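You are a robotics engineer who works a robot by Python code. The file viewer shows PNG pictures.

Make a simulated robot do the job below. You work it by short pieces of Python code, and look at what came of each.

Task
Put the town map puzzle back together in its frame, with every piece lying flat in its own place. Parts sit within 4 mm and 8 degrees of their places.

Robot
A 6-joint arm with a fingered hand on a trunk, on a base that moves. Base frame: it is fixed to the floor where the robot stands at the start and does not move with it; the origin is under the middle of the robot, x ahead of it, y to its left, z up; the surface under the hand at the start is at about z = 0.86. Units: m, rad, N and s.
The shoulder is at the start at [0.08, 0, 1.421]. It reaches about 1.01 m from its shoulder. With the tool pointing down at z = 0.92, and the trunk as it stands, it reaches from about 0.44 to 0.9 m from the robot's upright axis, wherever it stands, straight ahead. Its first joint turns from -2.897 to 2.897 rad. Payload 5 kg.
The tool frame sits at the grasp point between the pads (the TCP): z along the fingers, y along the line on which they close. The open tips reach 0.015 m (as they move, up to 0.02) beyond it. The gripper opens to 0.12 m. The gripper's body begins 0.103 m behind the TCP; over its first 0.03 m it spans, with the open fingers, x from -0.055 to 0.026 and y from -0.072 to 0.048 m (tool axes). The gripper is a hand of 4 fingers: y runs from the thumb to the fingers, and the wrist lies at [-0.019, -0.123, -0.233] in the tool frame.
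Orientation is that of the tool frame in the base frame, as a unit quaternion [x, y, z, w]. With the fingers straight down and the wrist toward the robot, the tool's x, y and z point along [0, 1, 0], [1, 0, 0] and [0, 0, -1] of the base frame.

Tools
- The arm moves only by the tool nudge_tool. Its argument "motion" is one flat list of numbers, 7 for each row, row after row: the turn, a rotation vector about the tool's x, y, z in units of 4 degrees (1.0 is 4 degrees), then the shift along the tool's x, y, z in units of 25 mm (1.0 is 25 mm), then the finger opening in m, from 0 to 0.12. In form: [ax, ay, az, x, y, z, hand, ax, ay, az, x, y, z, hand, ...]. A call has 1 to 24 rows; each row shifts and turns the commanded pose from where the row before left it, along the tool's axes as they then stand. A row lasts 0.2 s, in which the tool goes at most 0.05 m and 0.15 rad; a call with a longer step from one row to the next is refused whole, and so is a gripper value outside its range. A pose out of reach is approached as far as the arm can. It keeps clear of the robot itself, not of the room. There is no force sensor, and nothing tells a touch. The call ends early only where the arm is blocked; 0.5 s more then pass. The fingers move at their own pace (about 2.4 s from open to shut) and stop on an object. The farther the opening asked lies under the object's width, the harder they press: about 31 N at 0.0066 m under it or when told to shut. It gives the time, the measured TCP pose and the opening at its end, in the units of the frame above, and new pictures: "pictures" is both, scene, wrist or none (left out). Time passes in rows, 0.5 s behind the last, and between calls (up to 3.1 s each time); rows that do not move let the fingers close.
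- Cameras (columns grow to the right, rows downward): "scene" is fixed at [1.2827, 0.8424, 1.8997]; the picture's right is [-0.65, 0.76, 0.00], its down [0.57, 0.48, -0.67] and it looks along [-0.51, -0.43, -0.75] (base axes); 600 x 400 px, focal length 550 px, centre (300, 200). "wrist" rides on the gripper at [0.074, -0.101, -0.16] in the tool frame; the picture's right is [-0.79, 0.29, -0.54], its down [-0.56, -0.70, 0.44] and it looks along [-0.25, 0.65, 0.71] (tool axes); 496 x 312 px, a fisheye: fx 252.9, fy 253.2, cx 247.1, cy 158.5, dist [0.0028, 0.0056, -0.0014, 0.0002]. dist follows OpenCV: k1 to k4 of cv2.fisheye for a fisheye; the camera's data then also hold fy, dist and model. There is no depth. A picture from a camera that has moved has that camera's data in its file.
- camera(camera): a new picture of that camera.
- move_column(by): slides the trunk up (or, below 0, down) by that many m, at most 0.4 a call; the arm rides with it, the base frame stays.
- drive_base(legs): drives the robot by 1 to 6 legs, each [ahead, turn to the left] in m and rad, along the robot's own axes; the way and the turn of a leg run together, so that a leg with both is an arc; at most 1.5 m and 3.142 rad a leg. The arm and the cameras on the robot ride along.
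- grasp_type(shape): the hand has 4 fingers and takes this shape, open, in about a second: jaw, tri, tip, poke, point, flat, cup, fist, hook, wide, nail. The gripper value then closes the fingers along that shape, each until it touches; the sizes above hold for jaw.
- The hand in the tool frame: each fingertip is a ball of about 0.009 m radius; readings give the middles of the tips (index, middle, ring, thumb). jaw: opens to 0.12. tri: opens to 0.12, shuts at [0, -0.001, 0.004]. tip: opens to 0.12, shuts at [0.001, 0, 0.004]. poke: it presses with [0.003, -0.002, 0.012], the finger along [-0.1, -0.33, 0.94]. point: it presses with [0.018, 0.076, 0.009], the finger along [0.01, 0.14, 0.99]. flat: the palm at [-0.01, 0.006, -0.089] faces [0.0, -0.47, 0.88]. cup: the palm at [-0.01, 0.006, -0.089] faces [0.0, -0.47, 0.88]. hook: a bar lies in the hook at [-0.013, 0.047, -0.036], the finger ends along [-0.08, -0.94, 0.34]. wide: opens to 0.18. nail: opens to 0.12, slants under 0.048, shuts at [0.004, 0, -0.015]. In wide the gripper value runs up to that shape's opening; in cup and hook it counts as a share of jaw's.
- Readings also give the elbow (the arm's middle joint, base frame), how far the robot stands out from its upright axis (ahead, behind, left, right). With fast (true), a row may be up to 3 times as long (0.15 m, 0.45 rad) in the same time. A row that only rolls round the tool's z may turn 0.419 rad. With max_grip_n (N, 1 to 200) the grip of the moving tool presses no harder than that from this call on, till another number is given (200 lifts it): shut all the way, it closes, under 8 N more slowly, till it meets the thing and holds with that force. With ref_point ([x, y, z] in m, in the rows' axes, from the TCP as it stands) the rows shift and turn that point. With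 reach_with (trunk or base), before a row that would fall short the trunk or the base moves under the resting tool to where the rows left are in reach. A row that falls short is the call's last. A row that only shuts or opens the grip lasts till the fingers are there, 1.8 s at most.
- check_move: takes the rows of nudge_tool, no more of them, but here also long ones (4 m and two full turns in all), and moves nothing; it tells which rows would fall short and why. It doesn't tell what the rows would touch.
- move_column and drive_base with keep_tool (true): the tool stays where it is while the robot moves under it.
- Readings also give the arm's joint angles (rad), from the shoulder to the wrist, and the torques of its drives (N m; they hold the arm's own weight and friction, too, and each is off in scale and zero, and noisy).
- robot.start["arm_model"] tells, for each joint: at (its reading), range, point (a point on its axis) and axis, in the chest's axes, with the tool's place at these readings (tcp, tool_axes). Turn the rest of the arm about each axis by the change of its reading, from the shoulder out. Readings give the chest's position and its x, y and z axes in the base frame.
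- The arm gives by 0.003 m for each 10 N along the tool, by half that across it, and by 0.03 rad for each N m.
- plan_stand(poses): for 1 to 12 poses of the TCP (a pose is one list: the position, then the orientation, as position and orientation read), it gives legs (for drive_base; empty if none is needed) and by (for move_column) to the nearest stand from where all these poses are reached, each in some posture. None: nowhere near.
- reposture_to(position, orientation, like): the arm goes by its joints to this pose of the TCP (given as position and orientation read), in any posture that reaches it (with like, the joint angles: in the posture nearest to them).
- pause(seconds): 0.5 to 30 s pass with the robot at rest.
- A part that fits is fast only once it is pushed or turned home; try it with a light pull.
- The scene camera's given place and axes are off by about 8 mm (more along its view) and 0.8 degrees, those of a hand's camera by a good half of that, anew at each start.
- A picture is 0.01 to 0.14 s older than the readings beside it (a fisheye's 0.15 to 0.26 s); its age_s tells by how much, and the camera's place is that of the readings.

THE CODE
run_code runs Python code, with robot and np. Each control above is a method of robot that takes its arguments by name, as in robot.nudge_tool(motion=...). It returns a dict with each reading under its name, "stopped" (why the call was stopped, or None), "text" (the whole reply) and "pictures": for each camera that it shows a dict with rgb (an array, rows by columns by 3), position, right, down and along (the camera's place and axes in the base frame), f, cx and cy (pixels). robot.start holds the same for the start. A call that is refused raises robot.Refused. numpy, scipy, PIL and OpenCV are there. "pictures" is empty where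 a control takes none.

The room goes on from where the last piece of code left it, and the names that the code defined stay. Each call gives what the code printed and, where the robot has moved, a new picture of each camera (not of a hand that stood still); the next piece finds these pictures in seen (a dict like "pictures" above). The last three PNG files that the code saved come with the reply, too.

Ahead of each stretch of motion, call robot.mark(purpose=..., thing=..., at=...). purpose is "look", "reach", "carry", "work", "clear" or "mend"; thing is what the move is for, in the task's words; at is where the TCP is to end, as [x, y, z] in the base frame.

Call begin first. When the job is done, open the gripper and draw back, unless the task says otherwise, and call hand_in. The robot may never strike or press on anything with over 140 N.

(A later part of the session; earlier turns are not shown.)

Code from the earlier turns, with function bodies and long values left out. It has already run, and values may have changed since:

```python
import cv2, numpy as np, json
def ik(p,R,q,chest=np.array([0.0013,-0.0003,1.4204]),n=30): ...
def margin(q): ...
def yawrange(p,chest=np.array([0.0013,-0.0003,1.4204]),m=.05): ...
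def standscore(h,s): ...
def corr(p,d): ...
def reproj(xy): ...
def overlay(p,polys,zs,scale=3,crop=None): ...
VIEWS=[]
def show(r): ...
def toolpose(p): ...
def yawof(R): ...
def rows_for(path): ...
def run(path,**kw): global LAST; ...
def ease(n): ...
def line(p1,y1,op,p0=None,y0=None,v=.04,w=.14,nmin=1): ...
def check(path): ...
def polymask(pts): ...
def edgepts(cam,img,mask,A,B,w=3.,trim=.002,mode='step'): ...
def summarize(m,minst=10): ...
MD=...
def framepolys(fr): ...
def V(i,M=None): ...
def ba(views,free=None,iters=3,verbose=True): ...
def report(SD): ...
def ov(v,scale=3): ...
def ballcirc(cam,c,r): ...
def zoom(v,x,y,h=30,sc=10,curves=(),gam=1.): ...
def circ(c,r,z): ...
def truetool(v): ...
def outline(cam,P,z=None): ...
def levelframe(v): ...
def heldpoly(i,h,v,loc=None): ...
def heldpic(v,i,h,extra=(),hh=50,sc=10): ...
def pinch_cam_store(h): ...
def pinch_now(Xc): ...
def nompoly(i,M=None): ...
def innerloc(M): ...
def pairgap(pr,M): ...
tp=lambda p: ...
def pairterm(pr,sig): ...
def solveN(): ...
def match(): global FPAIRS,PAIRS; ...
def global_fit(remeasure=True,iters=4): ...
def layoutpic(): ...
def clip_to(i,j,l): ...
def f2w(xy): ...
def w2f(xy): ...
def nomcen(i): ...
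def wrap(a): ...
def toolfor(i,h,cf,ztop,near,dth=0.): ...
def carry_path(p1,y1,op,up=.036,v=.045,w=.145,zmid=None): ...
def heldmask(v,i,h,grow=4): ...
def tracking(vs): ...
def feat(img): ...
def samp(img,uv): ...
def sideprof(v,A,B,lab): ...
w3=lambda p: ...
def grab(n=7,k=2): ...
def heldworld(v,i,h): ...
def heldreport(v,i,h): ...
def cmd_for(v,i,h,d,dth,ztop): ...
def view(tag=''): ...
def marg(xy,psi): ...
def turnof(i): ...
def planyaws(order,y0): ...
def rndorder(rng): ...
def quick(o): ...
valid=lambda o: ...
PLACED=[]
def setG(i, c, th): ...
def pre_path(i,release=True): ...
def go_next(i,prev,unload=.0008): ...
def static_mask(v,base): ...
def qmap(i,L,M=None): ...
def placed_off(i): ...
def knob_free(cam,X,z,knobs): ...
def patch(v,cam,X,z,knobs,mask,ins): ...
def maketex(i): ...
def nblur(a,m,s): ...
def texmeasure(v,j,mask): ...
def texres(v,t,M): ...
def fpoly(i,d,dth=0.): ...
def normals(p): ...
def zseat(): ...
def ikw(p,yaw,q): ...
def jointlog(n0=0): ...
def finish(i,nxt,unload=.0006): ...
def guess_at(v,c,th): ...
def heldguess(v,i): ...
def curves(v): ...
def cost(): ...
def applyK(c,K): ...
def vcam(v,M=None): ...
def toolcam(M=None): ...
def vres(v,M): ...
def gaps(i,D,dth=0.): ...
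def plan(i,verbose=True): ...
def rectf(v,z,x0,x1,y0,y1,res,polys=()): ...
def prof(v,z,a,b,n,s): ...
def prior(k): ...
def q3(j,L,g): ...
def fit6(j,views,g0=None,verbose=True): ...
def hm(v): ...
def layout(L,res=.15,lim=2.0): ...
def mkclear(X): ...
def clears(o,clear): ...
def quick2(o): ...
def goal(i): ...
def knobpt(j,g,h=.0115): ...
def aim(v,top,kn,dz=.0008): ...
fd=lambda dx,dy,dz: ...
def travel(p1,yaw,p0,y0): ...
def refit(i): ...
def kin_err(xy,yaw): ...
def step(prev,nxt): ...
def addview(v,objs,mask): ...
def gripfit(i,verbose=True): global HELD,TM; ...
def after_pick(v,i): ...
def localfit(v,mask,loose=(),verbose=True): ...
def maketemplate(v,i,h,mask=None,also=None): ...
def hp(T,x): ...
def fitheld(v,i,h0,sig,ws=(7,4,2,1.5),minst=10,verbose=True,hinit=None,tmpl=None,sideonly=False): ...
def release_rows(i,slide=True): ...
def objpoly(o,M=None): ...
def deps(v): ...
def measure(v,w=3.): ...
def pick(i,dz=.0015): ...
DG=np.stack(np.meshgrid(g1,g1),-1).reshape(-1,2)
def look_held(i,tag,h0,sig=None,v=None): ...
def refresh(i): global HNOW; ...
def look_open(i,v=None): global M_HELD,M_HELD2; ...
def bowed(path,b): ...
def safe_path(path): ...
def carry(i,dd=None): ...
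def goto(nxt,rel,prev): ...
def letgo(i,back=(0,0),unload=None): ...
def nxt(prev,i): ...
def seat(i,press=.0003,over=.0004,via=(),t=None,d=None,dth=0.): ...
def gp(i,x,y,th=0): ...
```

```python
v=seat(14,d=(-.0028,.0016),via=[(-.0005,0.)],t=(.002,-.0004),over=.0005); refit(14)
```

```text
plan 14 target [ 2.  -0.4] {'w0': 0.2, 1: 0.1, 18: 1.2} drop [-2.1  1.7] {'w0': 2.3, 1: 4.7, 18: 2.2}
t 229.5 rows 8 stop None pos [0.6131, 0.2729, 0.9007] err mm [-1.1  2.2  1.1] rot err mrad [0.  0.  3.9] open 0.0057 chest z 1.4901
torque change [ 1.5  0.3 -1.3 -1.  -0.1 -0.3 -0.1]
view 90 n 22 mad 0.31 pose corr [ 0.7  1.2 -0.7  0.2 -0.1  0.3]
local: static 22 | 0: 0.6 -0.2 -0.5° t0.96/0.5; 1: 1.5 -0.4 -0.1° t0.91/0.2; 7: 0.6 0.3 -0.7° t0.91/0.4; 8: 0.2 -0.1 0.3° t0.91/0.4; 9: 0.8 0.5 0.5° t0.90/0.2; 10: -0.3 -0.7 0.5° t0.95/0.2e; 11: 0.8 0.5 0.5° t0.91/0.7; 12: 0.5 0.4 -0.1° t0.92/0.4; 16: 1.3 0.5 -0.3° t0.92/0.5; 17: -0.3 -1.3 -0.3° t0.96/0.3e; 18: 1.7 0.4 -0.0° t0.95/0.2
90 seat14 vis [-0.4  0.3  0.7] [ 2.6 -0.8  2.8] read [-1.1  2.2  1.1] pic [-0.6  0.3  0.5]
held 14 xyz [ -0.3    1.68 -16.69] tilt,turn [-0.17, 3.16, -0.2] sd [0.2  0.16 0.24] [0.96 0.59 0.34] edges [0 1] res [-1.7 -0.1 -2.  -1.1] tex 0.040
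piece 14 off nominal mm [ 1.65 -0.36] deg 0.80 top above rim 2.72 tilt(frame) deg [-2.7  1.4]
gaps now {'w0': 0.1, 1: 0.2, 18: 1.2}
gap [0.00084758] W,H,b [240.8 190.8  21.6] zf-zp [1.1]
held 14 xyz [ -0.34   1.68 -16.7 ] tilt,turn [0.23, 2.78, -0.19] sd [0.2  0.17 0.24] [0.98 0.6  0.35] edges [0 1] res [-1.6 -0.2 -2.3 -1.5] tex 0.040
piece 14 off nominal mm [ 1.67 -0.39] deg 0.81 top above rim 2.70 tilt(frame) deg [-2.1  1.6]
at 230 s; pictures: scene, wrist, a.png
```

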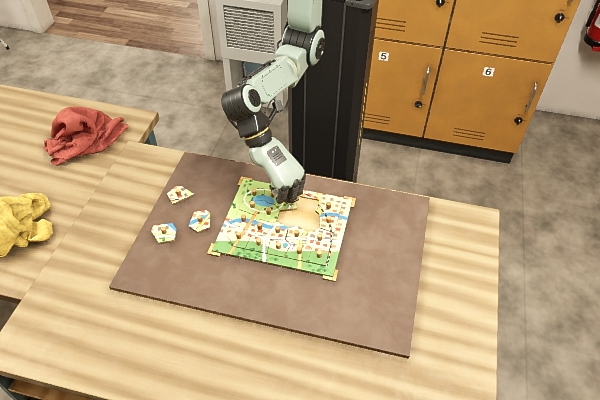

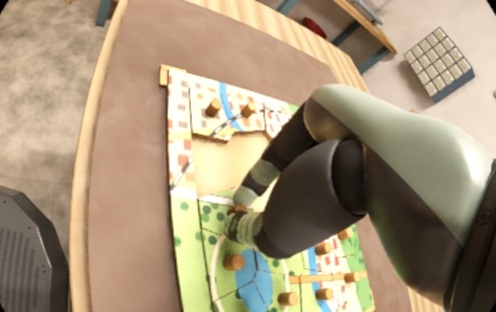

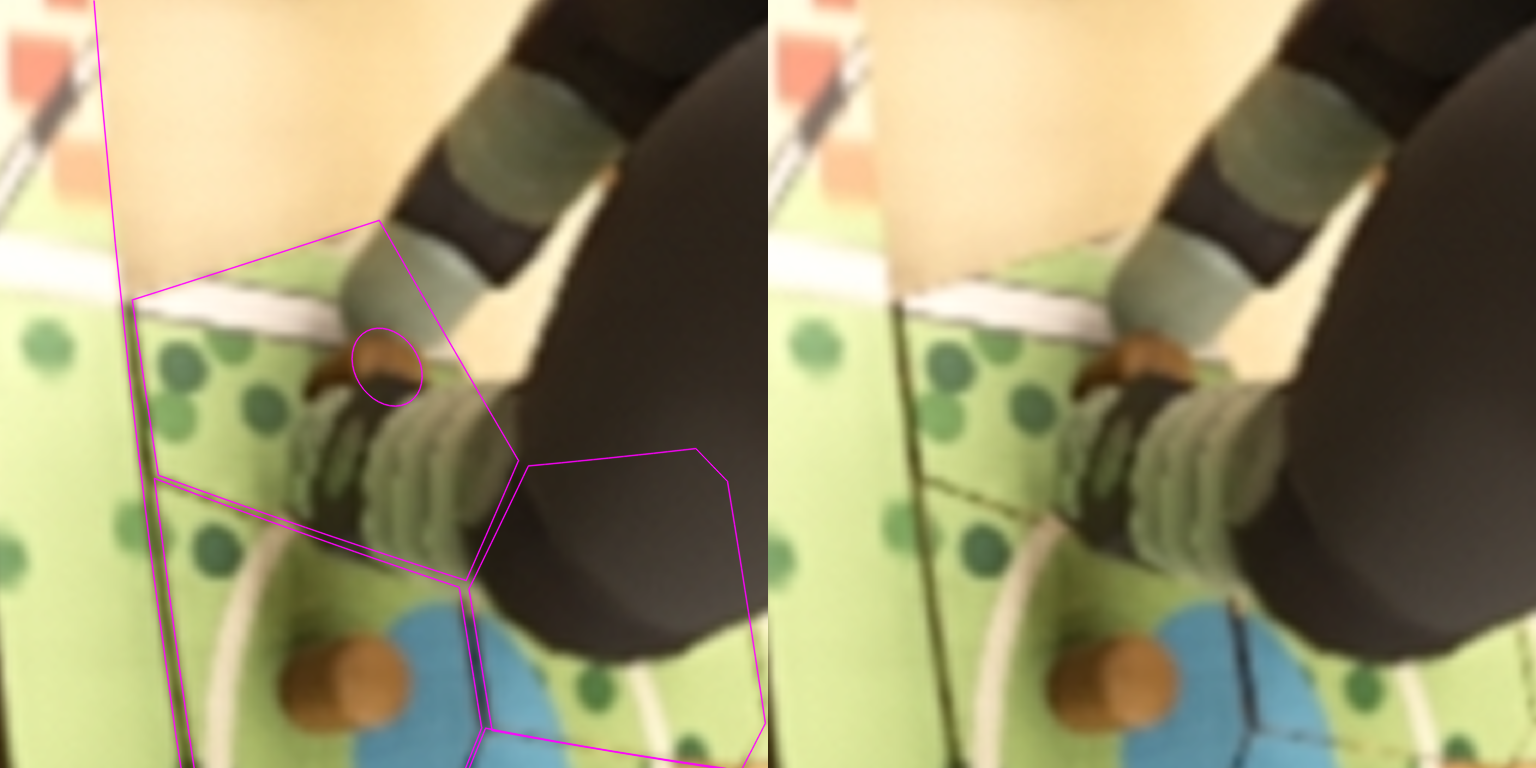

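```python
v=letgo(14,back=(0,0),unload=.0006)
```

```text
t 232.1 rows 5 stop None pos [0.6131, 0.2727, 0.9002] err mm [-1.1  2.   0. ] rot err mrad [0.  0.  3.9] open 0.0243 chest z 1.49
view 91 n 22 mad 0.38 pose corr [ 1.5  0.6 -0.6  0.1 -0.1  0.4]
local: static 22 | 0: 0.6 -0.2 -0.5° t0.97/0.5; 1: 1.7 -0.4 -0.0° t0.92/0.2; 7: 0.6 0.4 -0.6° t0.92/0.4; 8: 0.3 -0.2 0.1° t0.91/0.5; 9: 0.8 0.5 0.5° t0.90/0.2; 10: -0.2 -0.7 0.6° t0.95/0.2e; 11: 0.7 0.7 1.1° t0.91/0.8; 12: 0.4 0.4 -0.2° t0.91/0.5; 14: 2.0 -0.5 0.7° t0.91/0.2; 16: 1.3 0.5 -0.2° t0.92/0.5; 17: -0.3 -1.3 -0.5° t0.96/0.3e
piece 14 views 1 xy   2.1  -0.6 turn  0.5 dz  0.3 (2.3) slope  1.4  0.2 (2.4 2.5) corners dz [-0.1  0.4  1.   0.6 -0.3]
at 232 s; pictures: scene, wrist, a.png
```

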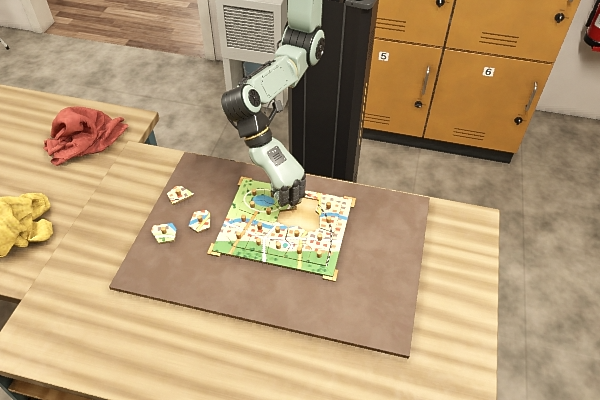

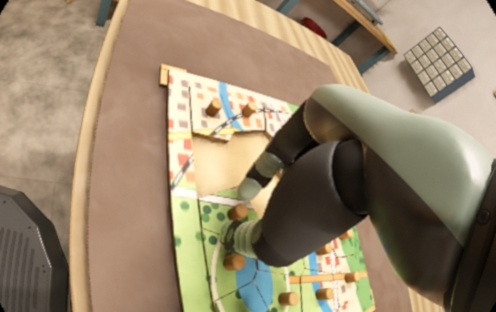

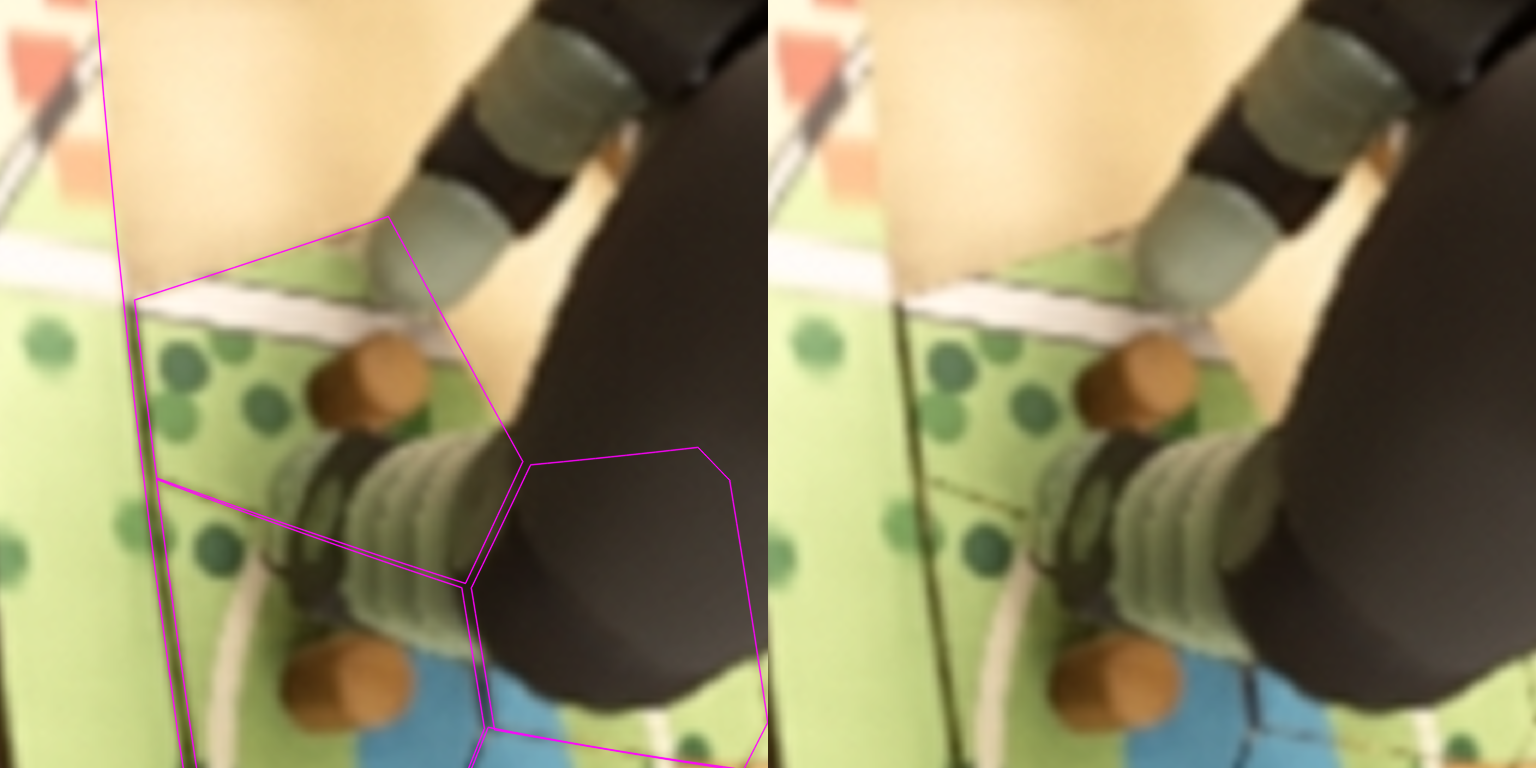

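```python
nxt(14,5)
```

```text
t 234.8 rows 12 stop None pos [0.8692, 0.1057, 0.8996] err mm [1.  1.2 0.4] rot err mrad [-2.   4.   5.5] open 0.0244 chest z 1.49
view 92 n 58 mad 0.52 pose corr [ 0.7  4.2 -0.3  0.7 -0.4  2.9]
gap [0.00084792] W,H [0.24077038 0.19078656] pinch [ -0.1   1.4 -15.5]
local: static 58 | 0: 0.8 -0.0 -0.5° t0.93/0.4; 1: 2.0 -0.3 0.1° t0.79/0.7; 7: 0.6 0.5 -0.5° t0.92/0.4; 9: 0.7 0.4 0.6° t0.87/0.3; 11: 0.6 0.3 0.3° t0.98/0.3; 16: 1.2 0.6 -0.3° t0.91/0.4
92 pre5 vis [1.2 0.5 4.1] [-0.6  6.8  4.6] read [1.  1.2 0.4] pic [0.6 0.9 1.2]
knob in hand [  0.7   2.8 -23.5] edges 3
t 236.6 rows 5 stop None pos [0.8672, 0.1063, 0.8966] err mm [0.6 1.  4. ] rot err mrad [ 2.  -0.   5.5] open 0.0045 chest z 1.4894
[0.0023, 0.0132, 0.0064] [-0.0001, -0.0158, 0.0041] torque change [ 1.7 -2.3  0.  -1.9 -0.7  0.5 -0.5]
view 93 n 48 mad 0.52 pose corr [-2.1 -0.5 -0.6  1.4  1.  -0.6]
93 grip5 vis [1.8 0.4 3.3] [ 1.1 -0.4  4.3] read [0.6 1.  4. ] pic [ 0.4 -0.5  3.9]
held 5 xyz [  0.2    1.8  -16.44] tilt,turn [0.18, 0.23, -89.05] sd [0.18 0.1  0.28] [0.42 0.33 0.2 ] edges [0 1 2 3 4] res [-0.1 -0.4  0.3  3.1  0.2 -0.2  6.8  6.7 -1.  -0.8] tex 0.010
before closing [ -0.1   1.9 -16.2] moved mm [ 0.3 -0.1 -0.2] deg 0.2
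grip ok True
plan 5 target [2.  0.6] {18: 0.5, 19: 0.2, 15: 1.7, 14: 1.5} drop [-0.3 -0.3] {18: 2.8, 19: 1.6, 15: 1.6, 14: 1.6}
t 240.4 rows 17 stop None pos [0.6423, 0.3063, 0.9118] err mm [-3.   1.3  0.7] rot err mrad [0.7 2.8 0.4] open 0.0059 chest z 1.4899
view 94 n 38 mad 0.39 pose corr [ 0.5  2.8 -1.9 -0.1  0.3  0.3]
local: static 38 | 3: 0.2 0.1 0.7° t0.75/0.3; 6: 0.1 -0.4 0.7° t0.98/0.2; 7: 0.6 0.6 -0.5° t0.83/0.4; 8: 0.0 -0.1 0.3° t0.97/0.2; 12: 0.3 0.5 -0.2° t0.96/0.2; 13: 0.5 0.8 0.2° t0.96/0.2; 14: 2.0 -0.4 0.6° t0.87/0.2e; 15: -0.3 0.4 -1.1° t0.90/0.2e; 16: 1.0 0.7 -0.4° t0.92/0.3; 17: -0.4 -1.2 -0.2° t0.95/0.2; 19: 1.4 0.3 -1.5° t0.97/0.2
94 hov5 vis [-3.1  0.5  1.5] [-1.2  2.5 -2. ] read [-3.   1.3  0.7] pic [-3.   0.3  1.2]
held 5 xyz [  0.45   1.49 -16.43] tilt,turn [1.24, 2.83, -89.29] sd [0.21 0.11 0.23] [0.64 0.79 0.37] edges [2] res [3.4 0.3] tex 0.014
piece 5 off nominal mm [-0.02 -1.76] deg -0.36 top above rim 15.36 tilt(frame) deg [3.  0.9]
gaps now {18: 2.4, 19: 2.8, 15: 2.6, 14: -0.0}
gap [0.00085334] W,H,b [240.8 190.8  21.6] zf-zp [1.1]
held 5 xyz [  0.44   1.47 -16.47] tilt,turn [1.24, 2.86, -89.29] sd [0.21 0.11 0.23] [0.63 0.79 0.37] edges [2] res [3.5 0.3] tex 0.014
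piece 5 off nominal mm [-0.05 -1.76] deg -0.32 top above rim 15.33 tilt(frame) deg [3.  0.9]
plan 5 target [2.  0.3] {18: 0.5, 19: 0.1, 15: 1.5, 14: 1.2} drop [-0.1 -0.4] {18: 2.6, 19: 1.4, 15: 1.3, 14: 1.3}
at 240 s; pictures: scene, wrist, p.png, g.png, a.png
```

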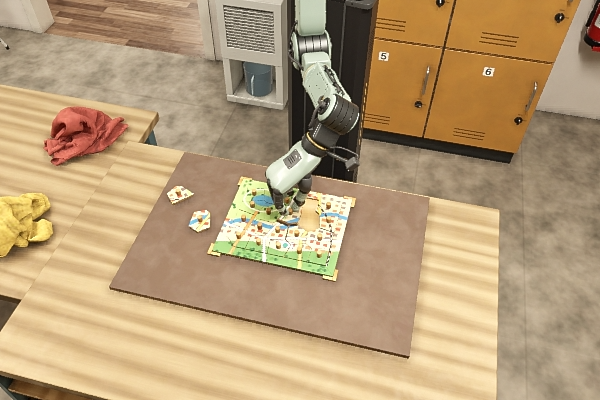

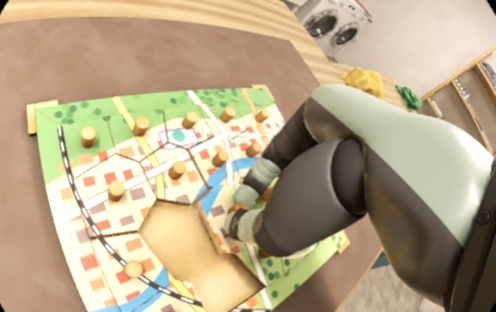

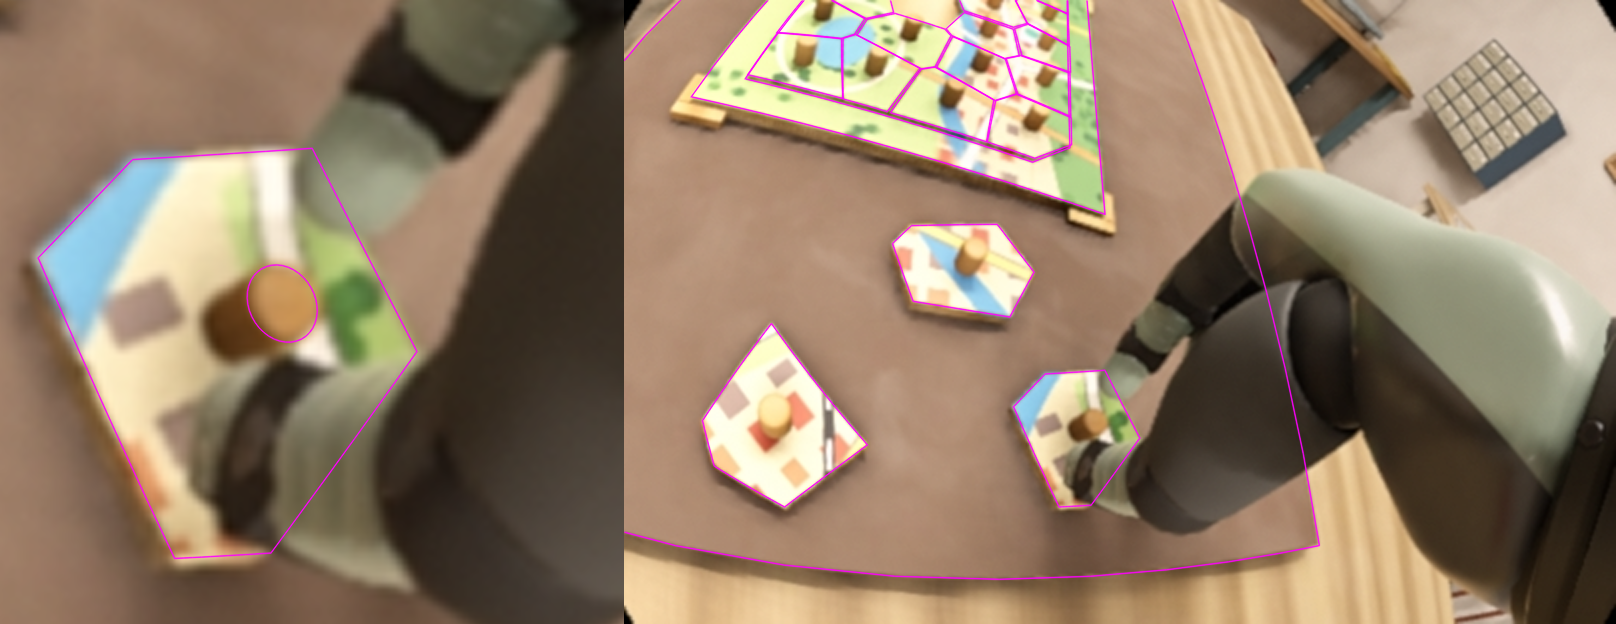

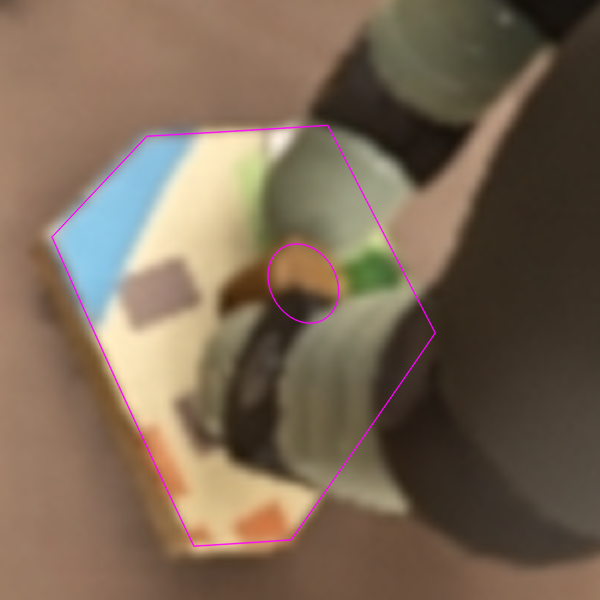

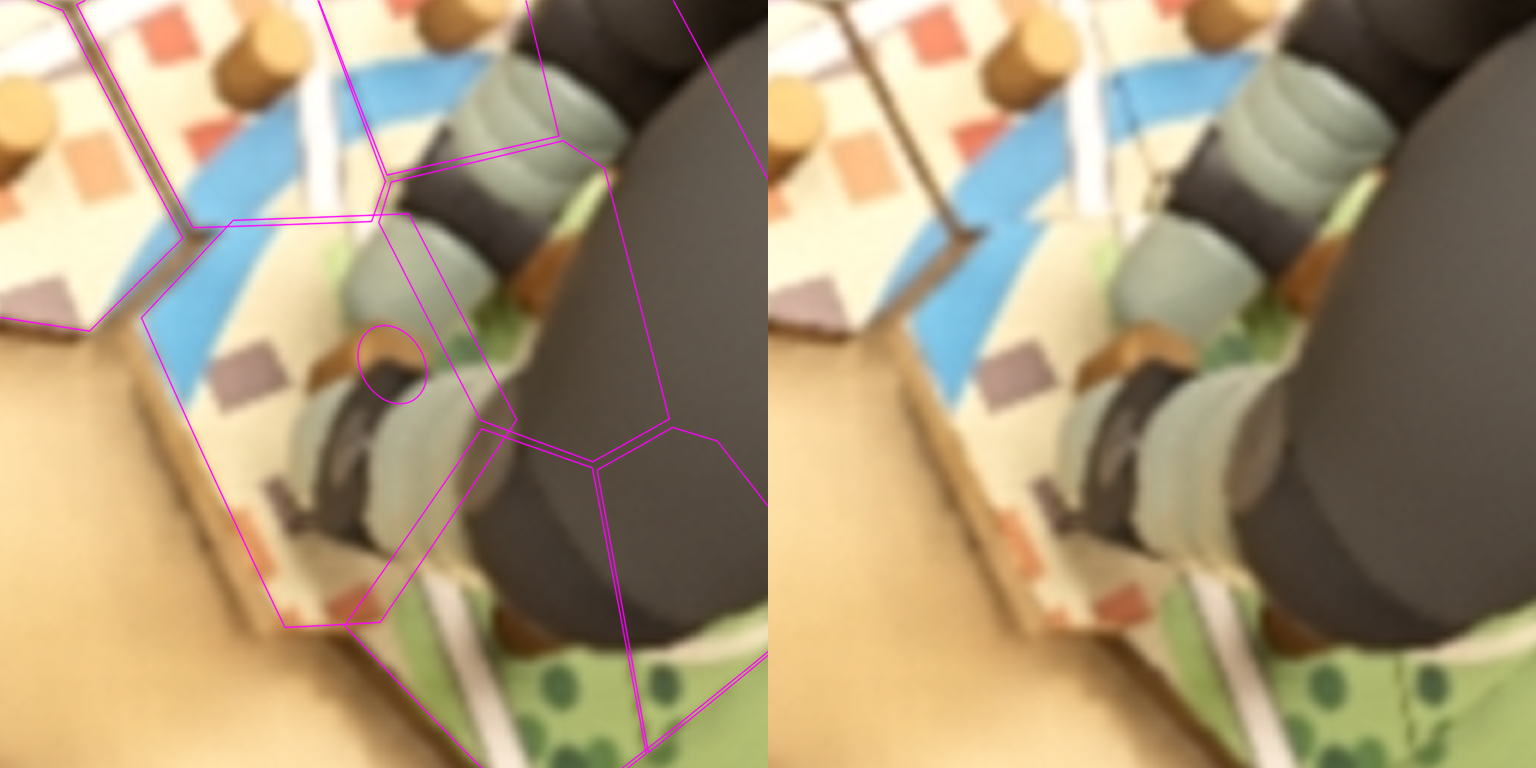

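```python
for x,y in [(-.1,-.4),(-.5,-.6),(.5,-.2),(1,0),(2,.3)]:
    for th in [-1,0,1]: print(x,y,th,gp(5,x,y,th))
def hole(i,assume):
    old={j:MD['G%d'%j].copy() if 'G%d'%j in MD else None for j in assume}; P0=list(PLACED)
    for j,g in assume.items():
        MD['G%d'%j]=np.array([g[0]*1e-3,g[1]*1e-3,np.radians(g[2])]); 
        if j not in PLACED: PLACED.append(j)
    best=None
    for th in np.arange(-2,2.1,.5):
        G=gaps(i,DG,np.radians(th)); mn=np.min(list(G.values()),0); k=np.argmax(mn)
        if best is None or mn[k]>best[0]: best=(mn[k],th,DG[k]*1e3,{a:round(float(g[k])*1e3,1) for a,g in G.items()})
    PLACED[:]=P0
    for j,g in old.items():
        if g is None: MD.pop('G%d'%j)
        else: MD['G%d'%j]=g
    return best
print({j:np.r_[MD['G%d'%j][:2]*1e3,np.degrees(MD['G%d'%j][2])].round(1).tolist() for j in PLACED})
print('hole2',hole(2,{5:(2,.4,0)}))
print('hole4',hole(4,{5:(2,.4,0),2:(2,-.4,0)}))
print('hole4 w/15 pushed',hole(4,{5:(2,.4,0),2:(2,-.4,0),15:(.3,1.2,-.5)}))
print('hole2 after 4',hole(2,{5:(2,.4,0),4:(-.3,1,0)}))
```

```text
-0.1 -0.4 -1 {18: 2.2, 19: 1.7, 15: 1.4, 14: 1.0}
-0.1 -0.4 0 {18: 2.6, 19: 1.3, 15: 1.3, 14: 1.4}
-0.1 -0.4 1 {18: 2.3, 19: 1.0, 15: 1.2, 14: 1.5}
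-0.5 -0.6 -1 {18: 2.6, 19: 2.0, 15: 1.5, 14: 1.0}
-0.5 -0.6 0 {18: 3.0, 19: 1.6, 15: 1.3, 14: 1.3}
-0.5 -0.6 1 {18: 2.7, 19: 1.3, 15: 1.2, 14: 1.4}
0.5 -0.2 -1 {18: 1.6, 19: 1.3, 15: 1.5, 14: 1.0}
0.5 -0.2 0 {18: 2.0, 19: 1.0, 15: 1.4, 14: 1.3}
0.5 -0.2 1 {18: 1.7, 19: 0.6, 15: 1.3, 14: 1.4}
1 0 -1 {18: 1.1, 19: 1.0, 15: 1.5, 14: 1.0}
1 0 0 {18: 1.5, 19: 0.7, 15: 1.4, 14: 1.3}
1 0 1 {18: 1.2, 19: 0.3, 15: 1.3, 14: 1.4}
2 0.3 -1 {18: 0.1, 19: 0.5, 15: 1.6, 14: 0.9}
2 0.3 0 {18: 0.4, 19: 0.1, 15: 1.5, 14: 1.2}
2 0.3 1 {18: 0.2, 19: -0.2, 15: 1.4, 14: 1.3}
{10: [-0.2, -0.7, 0.6], 17: [-0.4, -1.2, 0.1], 6: [0.1, -0.4, 0.7], 11: [0.6, 0.3, 0.3], 8: [-0.1, -0.0, 0.4], 3: [0.2, 0.1, 0.7], 7: [0.6, 0.6, -0.6], 12: [0.3, 0.5, -0.2], 9: [0.7, 0.4, 0.6], 0: [0.8, -0.0, -0.5], 1: [2.0, -0.3, 0.1], 13: [0.5, 0.7, 0.0], 16: [0.9, 0.7, -0.5], 18: [1.6, 0.4, 0.0], 19: [1.4, 0.2, -1.5], 15: [-0.3, 0.4, -1.1], 14: [2.0, -0.4, 0.5]}
hole2 (np.float64(0.0011480098514300783), np.float64(0.0), array([0.45, 0.6 ]), {'w0': 1.3, 10: 1.1, 14: 1.8, 5: 1.2})
hole4 (np.float64(0.001041338334007402), np.float64(1.0), array([ 0.15, -0.6 ]), {10: 1.2, 17: 1.1, 8: 1.2, 15: 1.1, 5: 2.2, 2: 1.0})
hole4 w/15 pushed (np.float64(0.0012864019994249546), np.float64(0.5), array([ 0.45, -0.3 ]), {10: 1.5, 17: 1.7, 8: 1.3, 15: 1.4, 5: 2.1, 2: 1.3})
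hole2 after 4 (np.float64(0.0011480098514300783), np.float64(0.0), array([0.45, 0.6 ]), {'w0': 1.3, 10: 1.1, 14: 1.8, 5: 1.2, 4: 1.4})
at 240 s; pictures: none, as the robot has not moved
```

```python
def centre(i,d,dth=0.,h=.0100):
    v=VIEWS[-1]; p,y=cmd_for(v,i,HNOW,np.array(d),dth,zseat()+h)
    robot.mark(purpose='carry',thing='puzzle piece %d'%i,at=(p-[0,0,h]).tolist())
    run([(p,y,0.),(p,y,0.)]); v=look_held(i,'hov',HNOW); refit(i); plan(i); return v
v=centre(5,(-.0005,-.0006))
```

```text
t 240.9 rows 2 stop None pos [0.6449, 0.3065, 0.9112] err mm [-1.3  0.7  2.4] rot err mrad [0.  0.  3.7] open 0.0059 chest z 1.4899
view 95 n 38 mad 0.34 pose corr [-0.4 -0.4 -3.3 -0.2 -0.1  0.6]
local: static 38 | 3: 0.1 0.0 0.6° t0.74/0.3; 6: 0.1 -0.4 0.8° t0.98/0.2; 7: 0.6 0.7 -0.6° t0.83/0.4; 8: -0.1 -0.1 0.4° t0.97/0.2; 12: 0.3 0.6 -0.2° t0.96/0.2; 13: 0.5 0.7 -0.0° t0.95/0.2; 14: 2.1 -0.4 0.5° t0.87/0.2e; 15: -0.3 0.4 -1.2° t0.90/0.2e; 16: 0.9 0.8 -0.5° t0.92/0.3; 17: -0.4 -1.2 0.2° t0.95/0.2; 19: 1.4 0.2 -1.5° t0.97/0.2
95 hov5 vis [-3.1  0.4  1.5] [-0.8  0.2  0. ] read [-1.3  0.7  2.4] pic [-2.8  0.6  0.9]
held 5 xyz [  0.38   1.46 -16.46] tilt,turn [1.17, 3.04, -89.36] sd [0.21 0.11 0.23] [0.64 0.8  0.37] edges [2] res [3.4 0.3] tex 0.013
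piece 5 off nominal mm [-0.39 -0.64] deg 0.06 top above rim 13.03 tilt(frame) deg [3.1 1. ]
gaps now {18: 2.8, 19: 1.6, 15: 1.4, 14: 1.3}
gap [0.00085557] W,H,b [240.8 190.8  21.6] zf-zp [1.1]
held 5 xyz [  0.47   1.42 -16.47] tilt,turn [1.02, 2.61, -89.26] sd [0.21 0.11 0.23] [0.64 0.81 0.37] edges [2] res [3.2 0.2] tex 0.013
piece 5 off nominal mm [-0.3 -0.6] deg 0.15 top above rim 13.03 tilt(frame) deg [2.6 0.9]
plan 5 target [2.  0.3] {18: 0.5, 19: 0.1, 15: 1.4, 14: 1.3} drop [ 0.  -0.4] {18: 2.5, 19: 1.3, 15: 1.4, 14: 1.3}
at 241 s; pictures: scene, wrist, a.png
```

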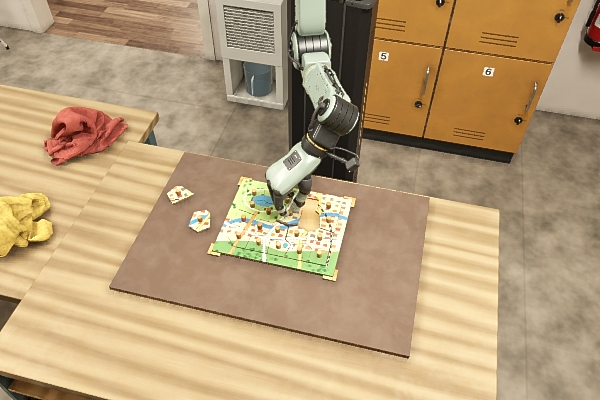

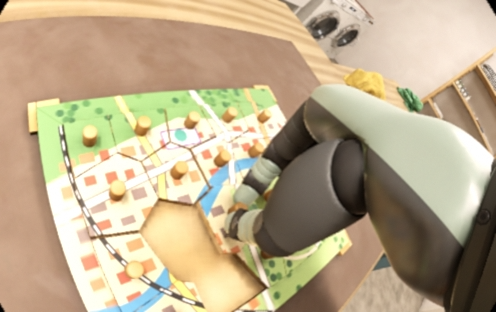

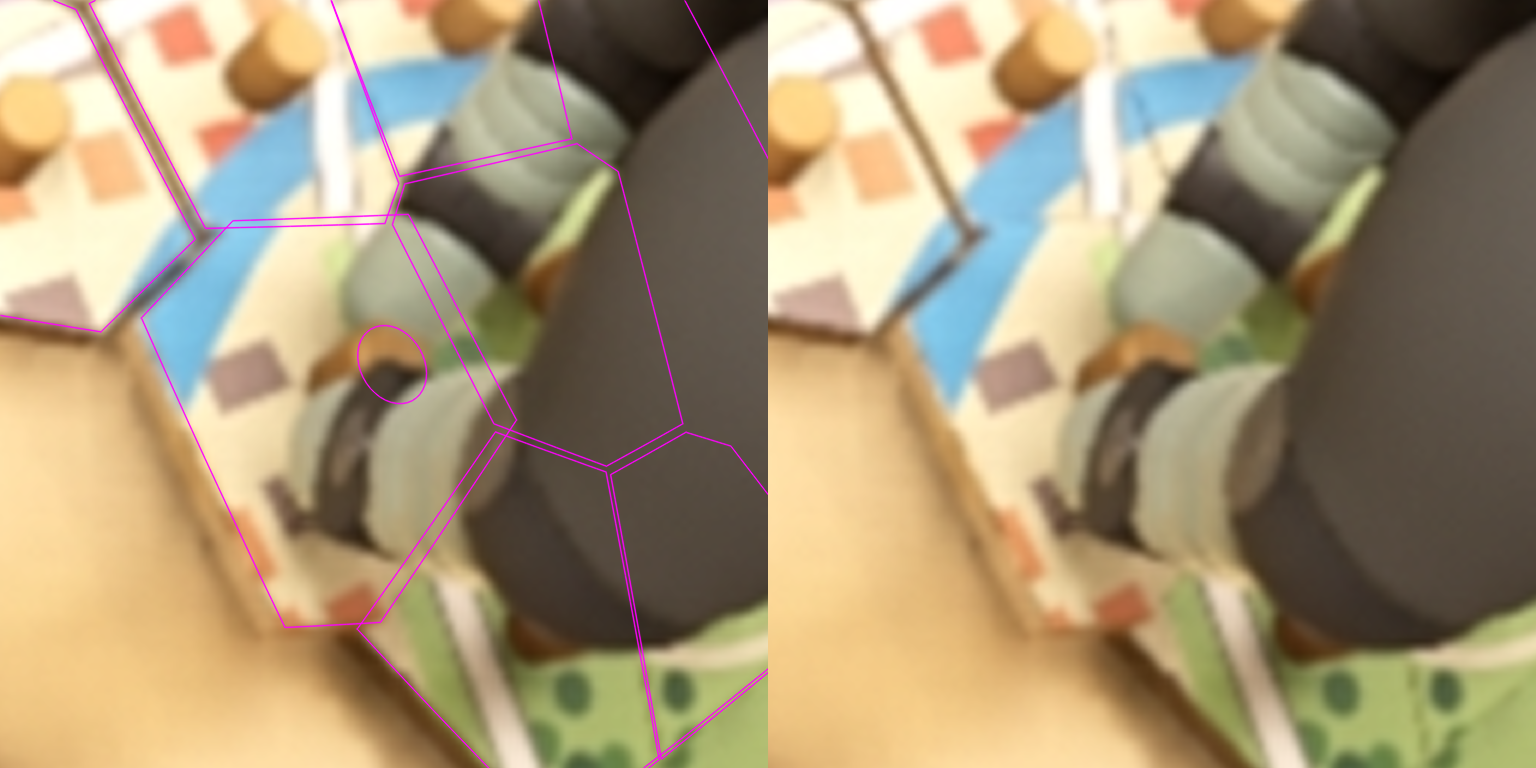

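```python
v=seat(5,d=(-.0003,-.0006),via=[(-.0002,.0006),(0.,.0019)],t=(.0021,.0013),over=.0005); refit(5)
```

```text
plan 5 target [2.  0.3] {18: 0.5, 19: 0.1, 15: 1.4, 14: 1.3} drop [ 0.  -0.4] {18: 2.5, 19: 1.3, 15: 1.4, 14: 1.3}
t 242.7 rows 9 stop None pos [0.6469, 0.3059, 0.9001] err mm [-2.1  1.9  1.6] rot err mrad [-0.7 -2.8  8.1] open 0.0062 chest z 1.49
torque change [ 0.9 -0.7 -0.2 -0.  -0.3  0.1  0. ]
view 96 n 38 mad 0.35 pose corr [ 0.1 -0.6  1.3 -0.9  0.9  0.5]
local: static 38 | 1: 1.7 -0.5 -0.1° t0.94/0.4; 3: 0.1 0.2 0.5° t0.79/0.3; 6: 0.1 -0.4 0.7° t0.98/0.2; 7: 0.7 0.7 -0.6° t0.86/0.5; 8: -0.1 0.0 0.5° t0.96/0.2; 12: 0.8 0.6 -0.1° t0.96/0.2; 13: 0.6 0.7 -0.2° t0.96/0.2; 14: 2.1 -0.4 0.3° t0.87/0.2e; 15: -0.6 1.2 0.1° t0.89/0.1e; 16: 0.9 0.9 -0.5° t0.92/0.3; 17: -0.4 -1.1 0.4° t0.95/0.2; 19: 1.2 1.2 -0.1° t0.97/0.2
96 seat5 vis [-2.6  2.   1.4] [-0.4 -0.7  6.5] read [-2.1  1.9  1.6] pic [-1.6  1.1  0.9]
held 5 xyz [ -0.03   1.33 -16.48] tilt,turn [1.31, 1.48, -89.04] sd [0.2  0.11 0.23] [0.65 0.81 0.36] edges [2] res [2.4 0.6] tex 0.013
piece 5 off nominal mm [0.99 1.93] deg 0.58 top above rim 2.59 tilt(frame) deg [ 1.9 -0.1]
gaps now {18: 1.3, 19: -0.1, 15: 0.7, 14: 3.2}
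gap [0.00085572] W,H,b [240.8 190.8  21.6] zf-zp [1.1]
held 5 xyz [  0.02   1.31 -16.47] tilt,turn [1.21, 1.13, -88.94] sd [0.2  0.11 0.23] [0.66 0.8  0.36] edges [2] res [2.3 0.5] tex 0.013
piece 5 off nominal mm [1.05 1.97] deg 0.70 top above rim 2.60 tilt(frame) deg [ 1.6 -0.3]
at 243 s; pictures: scene, wrist, a.png
```

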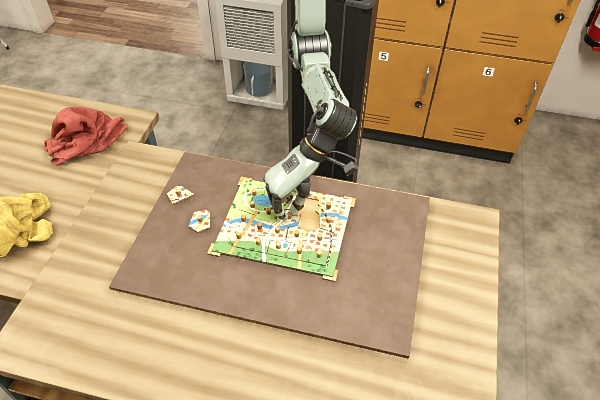

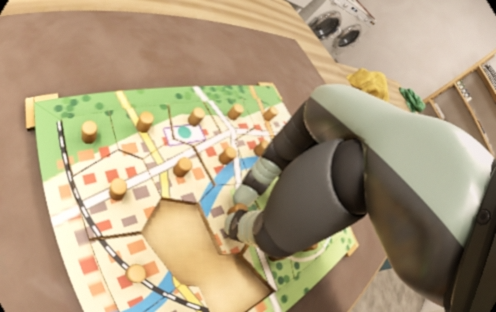

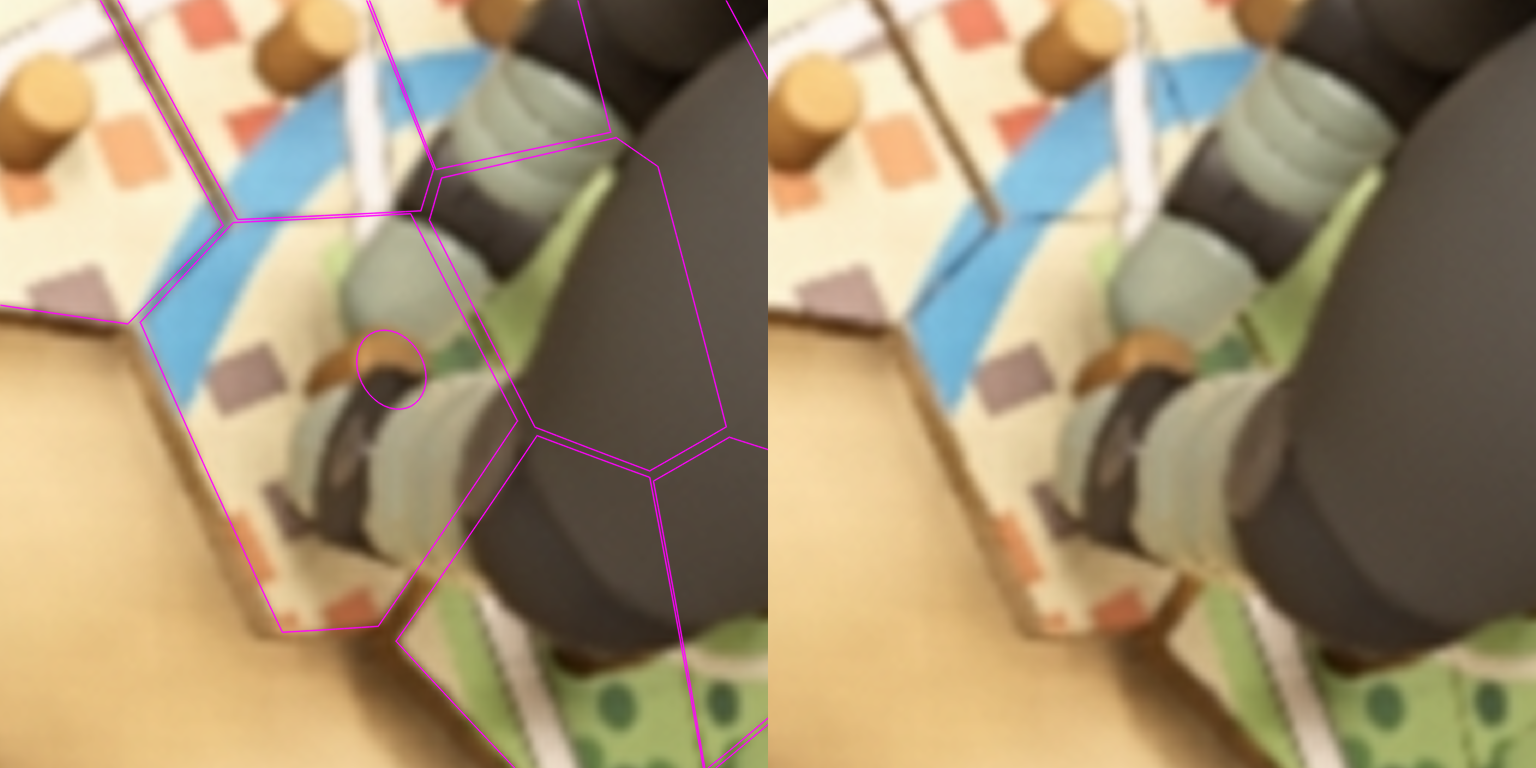

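```python
v=letgo(5,back=(1.3,-.7),unload=.0007)
```

```text
t 245.2 rows 5 stop None pos [0.648, 0.3038, 0.9001] err mm [-0.9  1.3  0.9] rot err mrad [-1.7 -1.1  6.4] open 0.0276 chest z 1.4899
view 97 n 38 mad 0.29 pose corr [-0.7 -1.6  0.3  0.5 -0.3 -0.2]
local: static 38 | 5: 1.8 1.3 0.9° t0.98/0.2e; 6: 0.1 -0.3 0.7° t0.97/0.3; 7: 0.7 0.7 -0.7° t0.86/0.5; 8: -0.1 -0.0 0.5° t0.96/0.2; 12: 0.8 0.5 -0.1° t0.97/0.2; 13: 0.5 0.7 -0.2° t0.96/0.2; 14: 2.2 -0.5 -0.1° t0.89/0.3e; 15: -0.6 1.2 0.2° t0.91/0.1e; 16: 0.9 0.8 -0.4° t0.93/0.3; 17: -0.4 -1.1 0.4° t0.95/0.2; 19: 1.4 0.9 0.7° t0.97/0.2
piece  5 views 1 xy   1.8   1.2 turn  0.8 dz  0.2 (1.0) slope -0.5 -0.5 (0.8 1.2) corners dz [-0.2 -0.   0.2  0.6  0.6  0.1]
at 245 s; pictures: scene, wrist, a.png
```

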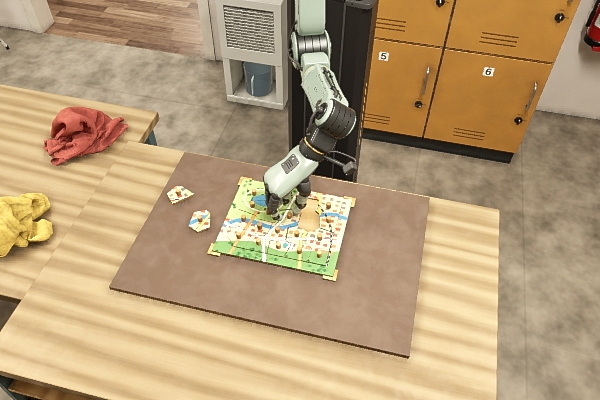

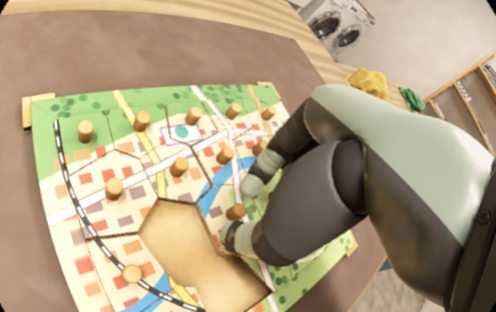

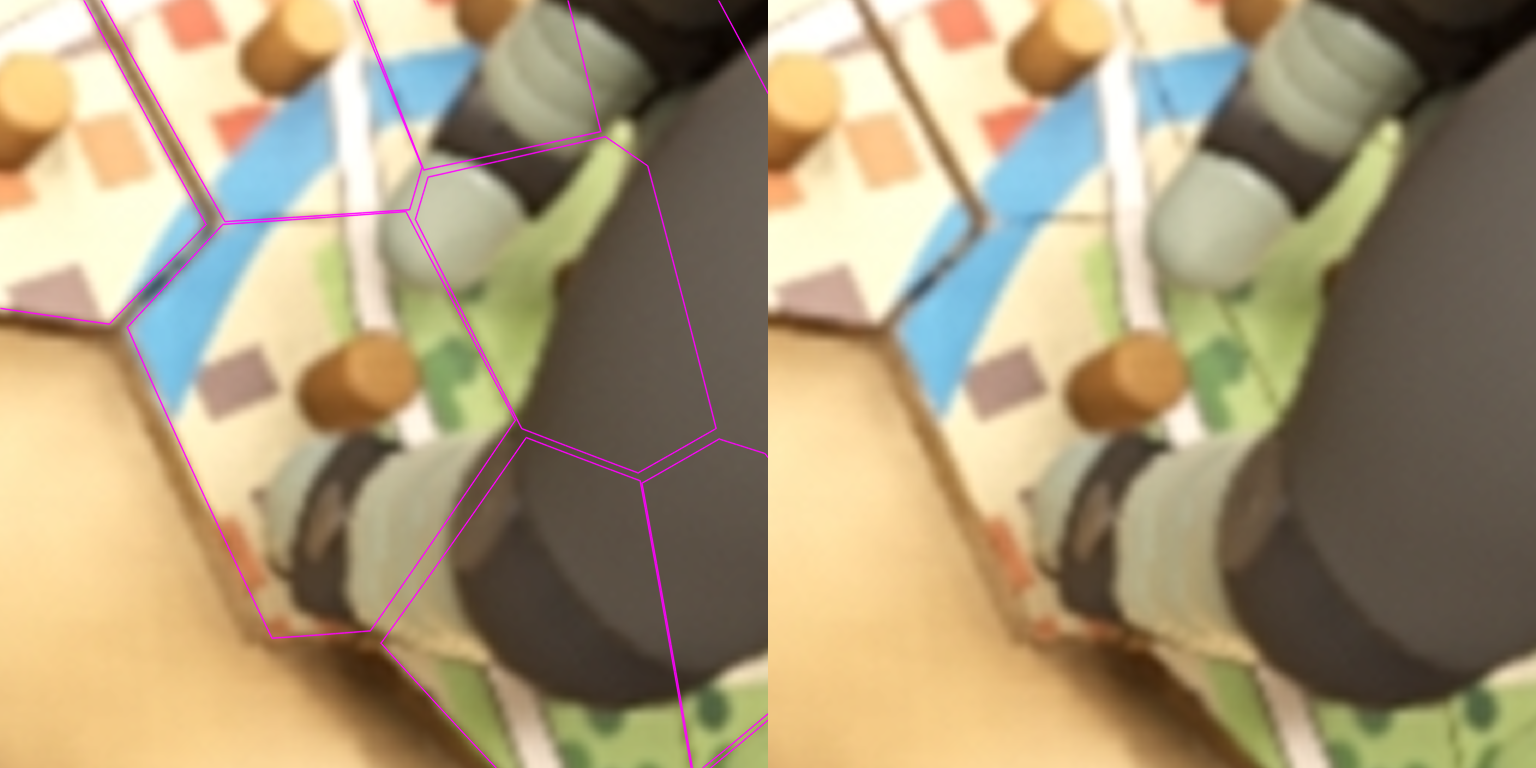

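```python
print('hole2',hole(2,{})); print('hole4',hole(4,{2:(2,-.4,0)}))
nxt(5,2)
```

```text
hole2 (np.float64(0.0014198136074030456), np.float64(0.0), array([0.75, 0.75]), {'w0': 1.4, 10: 1.4, 14: 1.5, 5: 1.5})
hole4 (np.float64(0.001161118624650845), np.float64(0.5), array([ 0.  , -0.45]), {10: 1.2, 17: 1.3, 8: 1.2, 15: 1.2, 5: 2.5, 2: 1.4})
t 248.0 rows 12 stop None pos [0.7632, 0.041, 0.8968] err mm [ 0.5  1.9 -1.1] rot err mrad [-1.9 -0.7  6.4] open 0.0249 chest z 1.4899
view 98 n 38 mad 0.68 pose corr [-0.9 -1.1  0.2 -0.1 -0.3  2.7]
gap [0.00085876] W,H [0.24078018 0.19077047] pinch [ -0.1   1.3 -15.5]
local: static 38 | 
98 pre2 vis [-0.1  1.7  1. ] [-4.4  0.7  5.7] read [ 0.5  1.9 -1.1] pic [-0.   2.  -1.7]
knob in hand [ -1.3   0.1 -19.3] edges 4
t 249.9 rows 5 stop None pos [0.7623, 0.0401, 0.8953] err mm [ 1.2  1.  -0.4] rot err mrad [-6.3 -0.2  8.3] open 0.0107 chest z 1.4899
[0.0015, 0.0121, 0.0033] [0.0002, -0.0134, 0.0032] torque change [1.  0.6 0.6 0.2 0.  0.  0. ]
view 99 n 30 mad 0.47 pose corr [-1.   0.1  1.3  1.6 -0.  -0.1]
99 grip2 vis [-0.3  0.8  0. ] [-5.3 -1.1  6.4] read [ 1.2  1.  -0.4] pic [-1.9  0.9  0.2]
held 2 xyz [  0.49   2.2  -16.13] tilt,turn [0.23, 0.63, 50.34] sd [0.17 0.09 0.29] [0.43 0.35 0.19] edges [0 3 4] res [ 0.5 -1.1 -0.5 -0.2 -1.  -1.2] tex 0.014
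before closing [ -0.7   2.1 -16. ] moved mm [ 1.2  0.1 -0.1] deg 1.7
grip ok True
plan 2 target [ 2.  -0.4] {'w0': 0.2, 10: 2.7, 14: 0.7, 5: 2.1} drop [0.8 0.8] {'w0': 1.4, 10: 1.4, 14: 1.5, 5: 1.5}
t 254.2 rows 19 stop None pos [0.5872, 0.3087, 0.9102] err mm [-1.1 -0.2 -0.8] rot err mrad [ 1.8 -2.1  1.9] open 0.0107 chest z 1.4899
view 100 n 18 mad 0.36 pose corr [ 1.1 -0.4  1.7  0.6 -0.3  0.5]
local: static 18 | 1: 1.7 -0.6 -0.1° t0.93/0.2; 7: 0.7 0.7 -0.7° t0.92/0.8; 10: -0.5 -0.8 0.2° t0.89/0.2; 12: 0.9 0.4 -0.1° t0.94/0.3; 13: 0.5 0.8 -0.2° t0.84/0.8; 14: 2.1 -0.5 -0.0° t0.91/0.2; 16: 1.1 0.6 -0.3° t0.91/0.3; 17: -0.3 -1.3 0.2° t0.97/0.3; 18: 1.4 0.5 0.3° t0.95/0.2; 19: 1.4 0.9 0.9° t0.94/0.3
100 hov2 vis [-0.7 -0.5 -0.7] [ 3.1 -3.  -0.1] read [-1.1 -0.2 -0.8] pic [-1.3 -0.4 -1.2]
held 2 xyz [  0.82   1.86 -16.22] tilt,turn [-1.71, -0.42, 50.87] sd [0.19 0.09 0.23] [0.71 0.71 0.26] edges [4] res [-0.3 -0.2] tex 0.033
piece 2 off nominal mm [1.52 0.79] deg 0.52 top above rim 13.30 tilt(frame) deg [-0.5 -1.9]
gaps now {'w0': 1.2, 10: 2.6, 14: 0.4, 5: 1.2}
gap [0.00086055] W,H,b [240.8 190.8  21.6] zf-zp [1.1]
held 2 xyz [  0.8    1.87 -16.23] tilt,turn [-1.69, -0.43, 50.87] sd [0.19 0.09 0.23] [0.71 0.71 0.26] edges [4] res [-0.3 -0.2] tex 0.033
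piece 2 off nominal mm [1.53 0.78] deg 0.53 top above rim 13.30 tilt(frame) deg [-0.5 -1.9]
plan 2 target [ 2.  -0.4] {'w0': 0.2, 10: 3.1, 14: 0.7, 5: 2.1} drop [0.8 0.8] {'w0': 1.4, 10: 1.8, 14: 1.5, 5: 1.5}
at 254 s; pictures: scene, wrist, p.png, g.png, a.png
```

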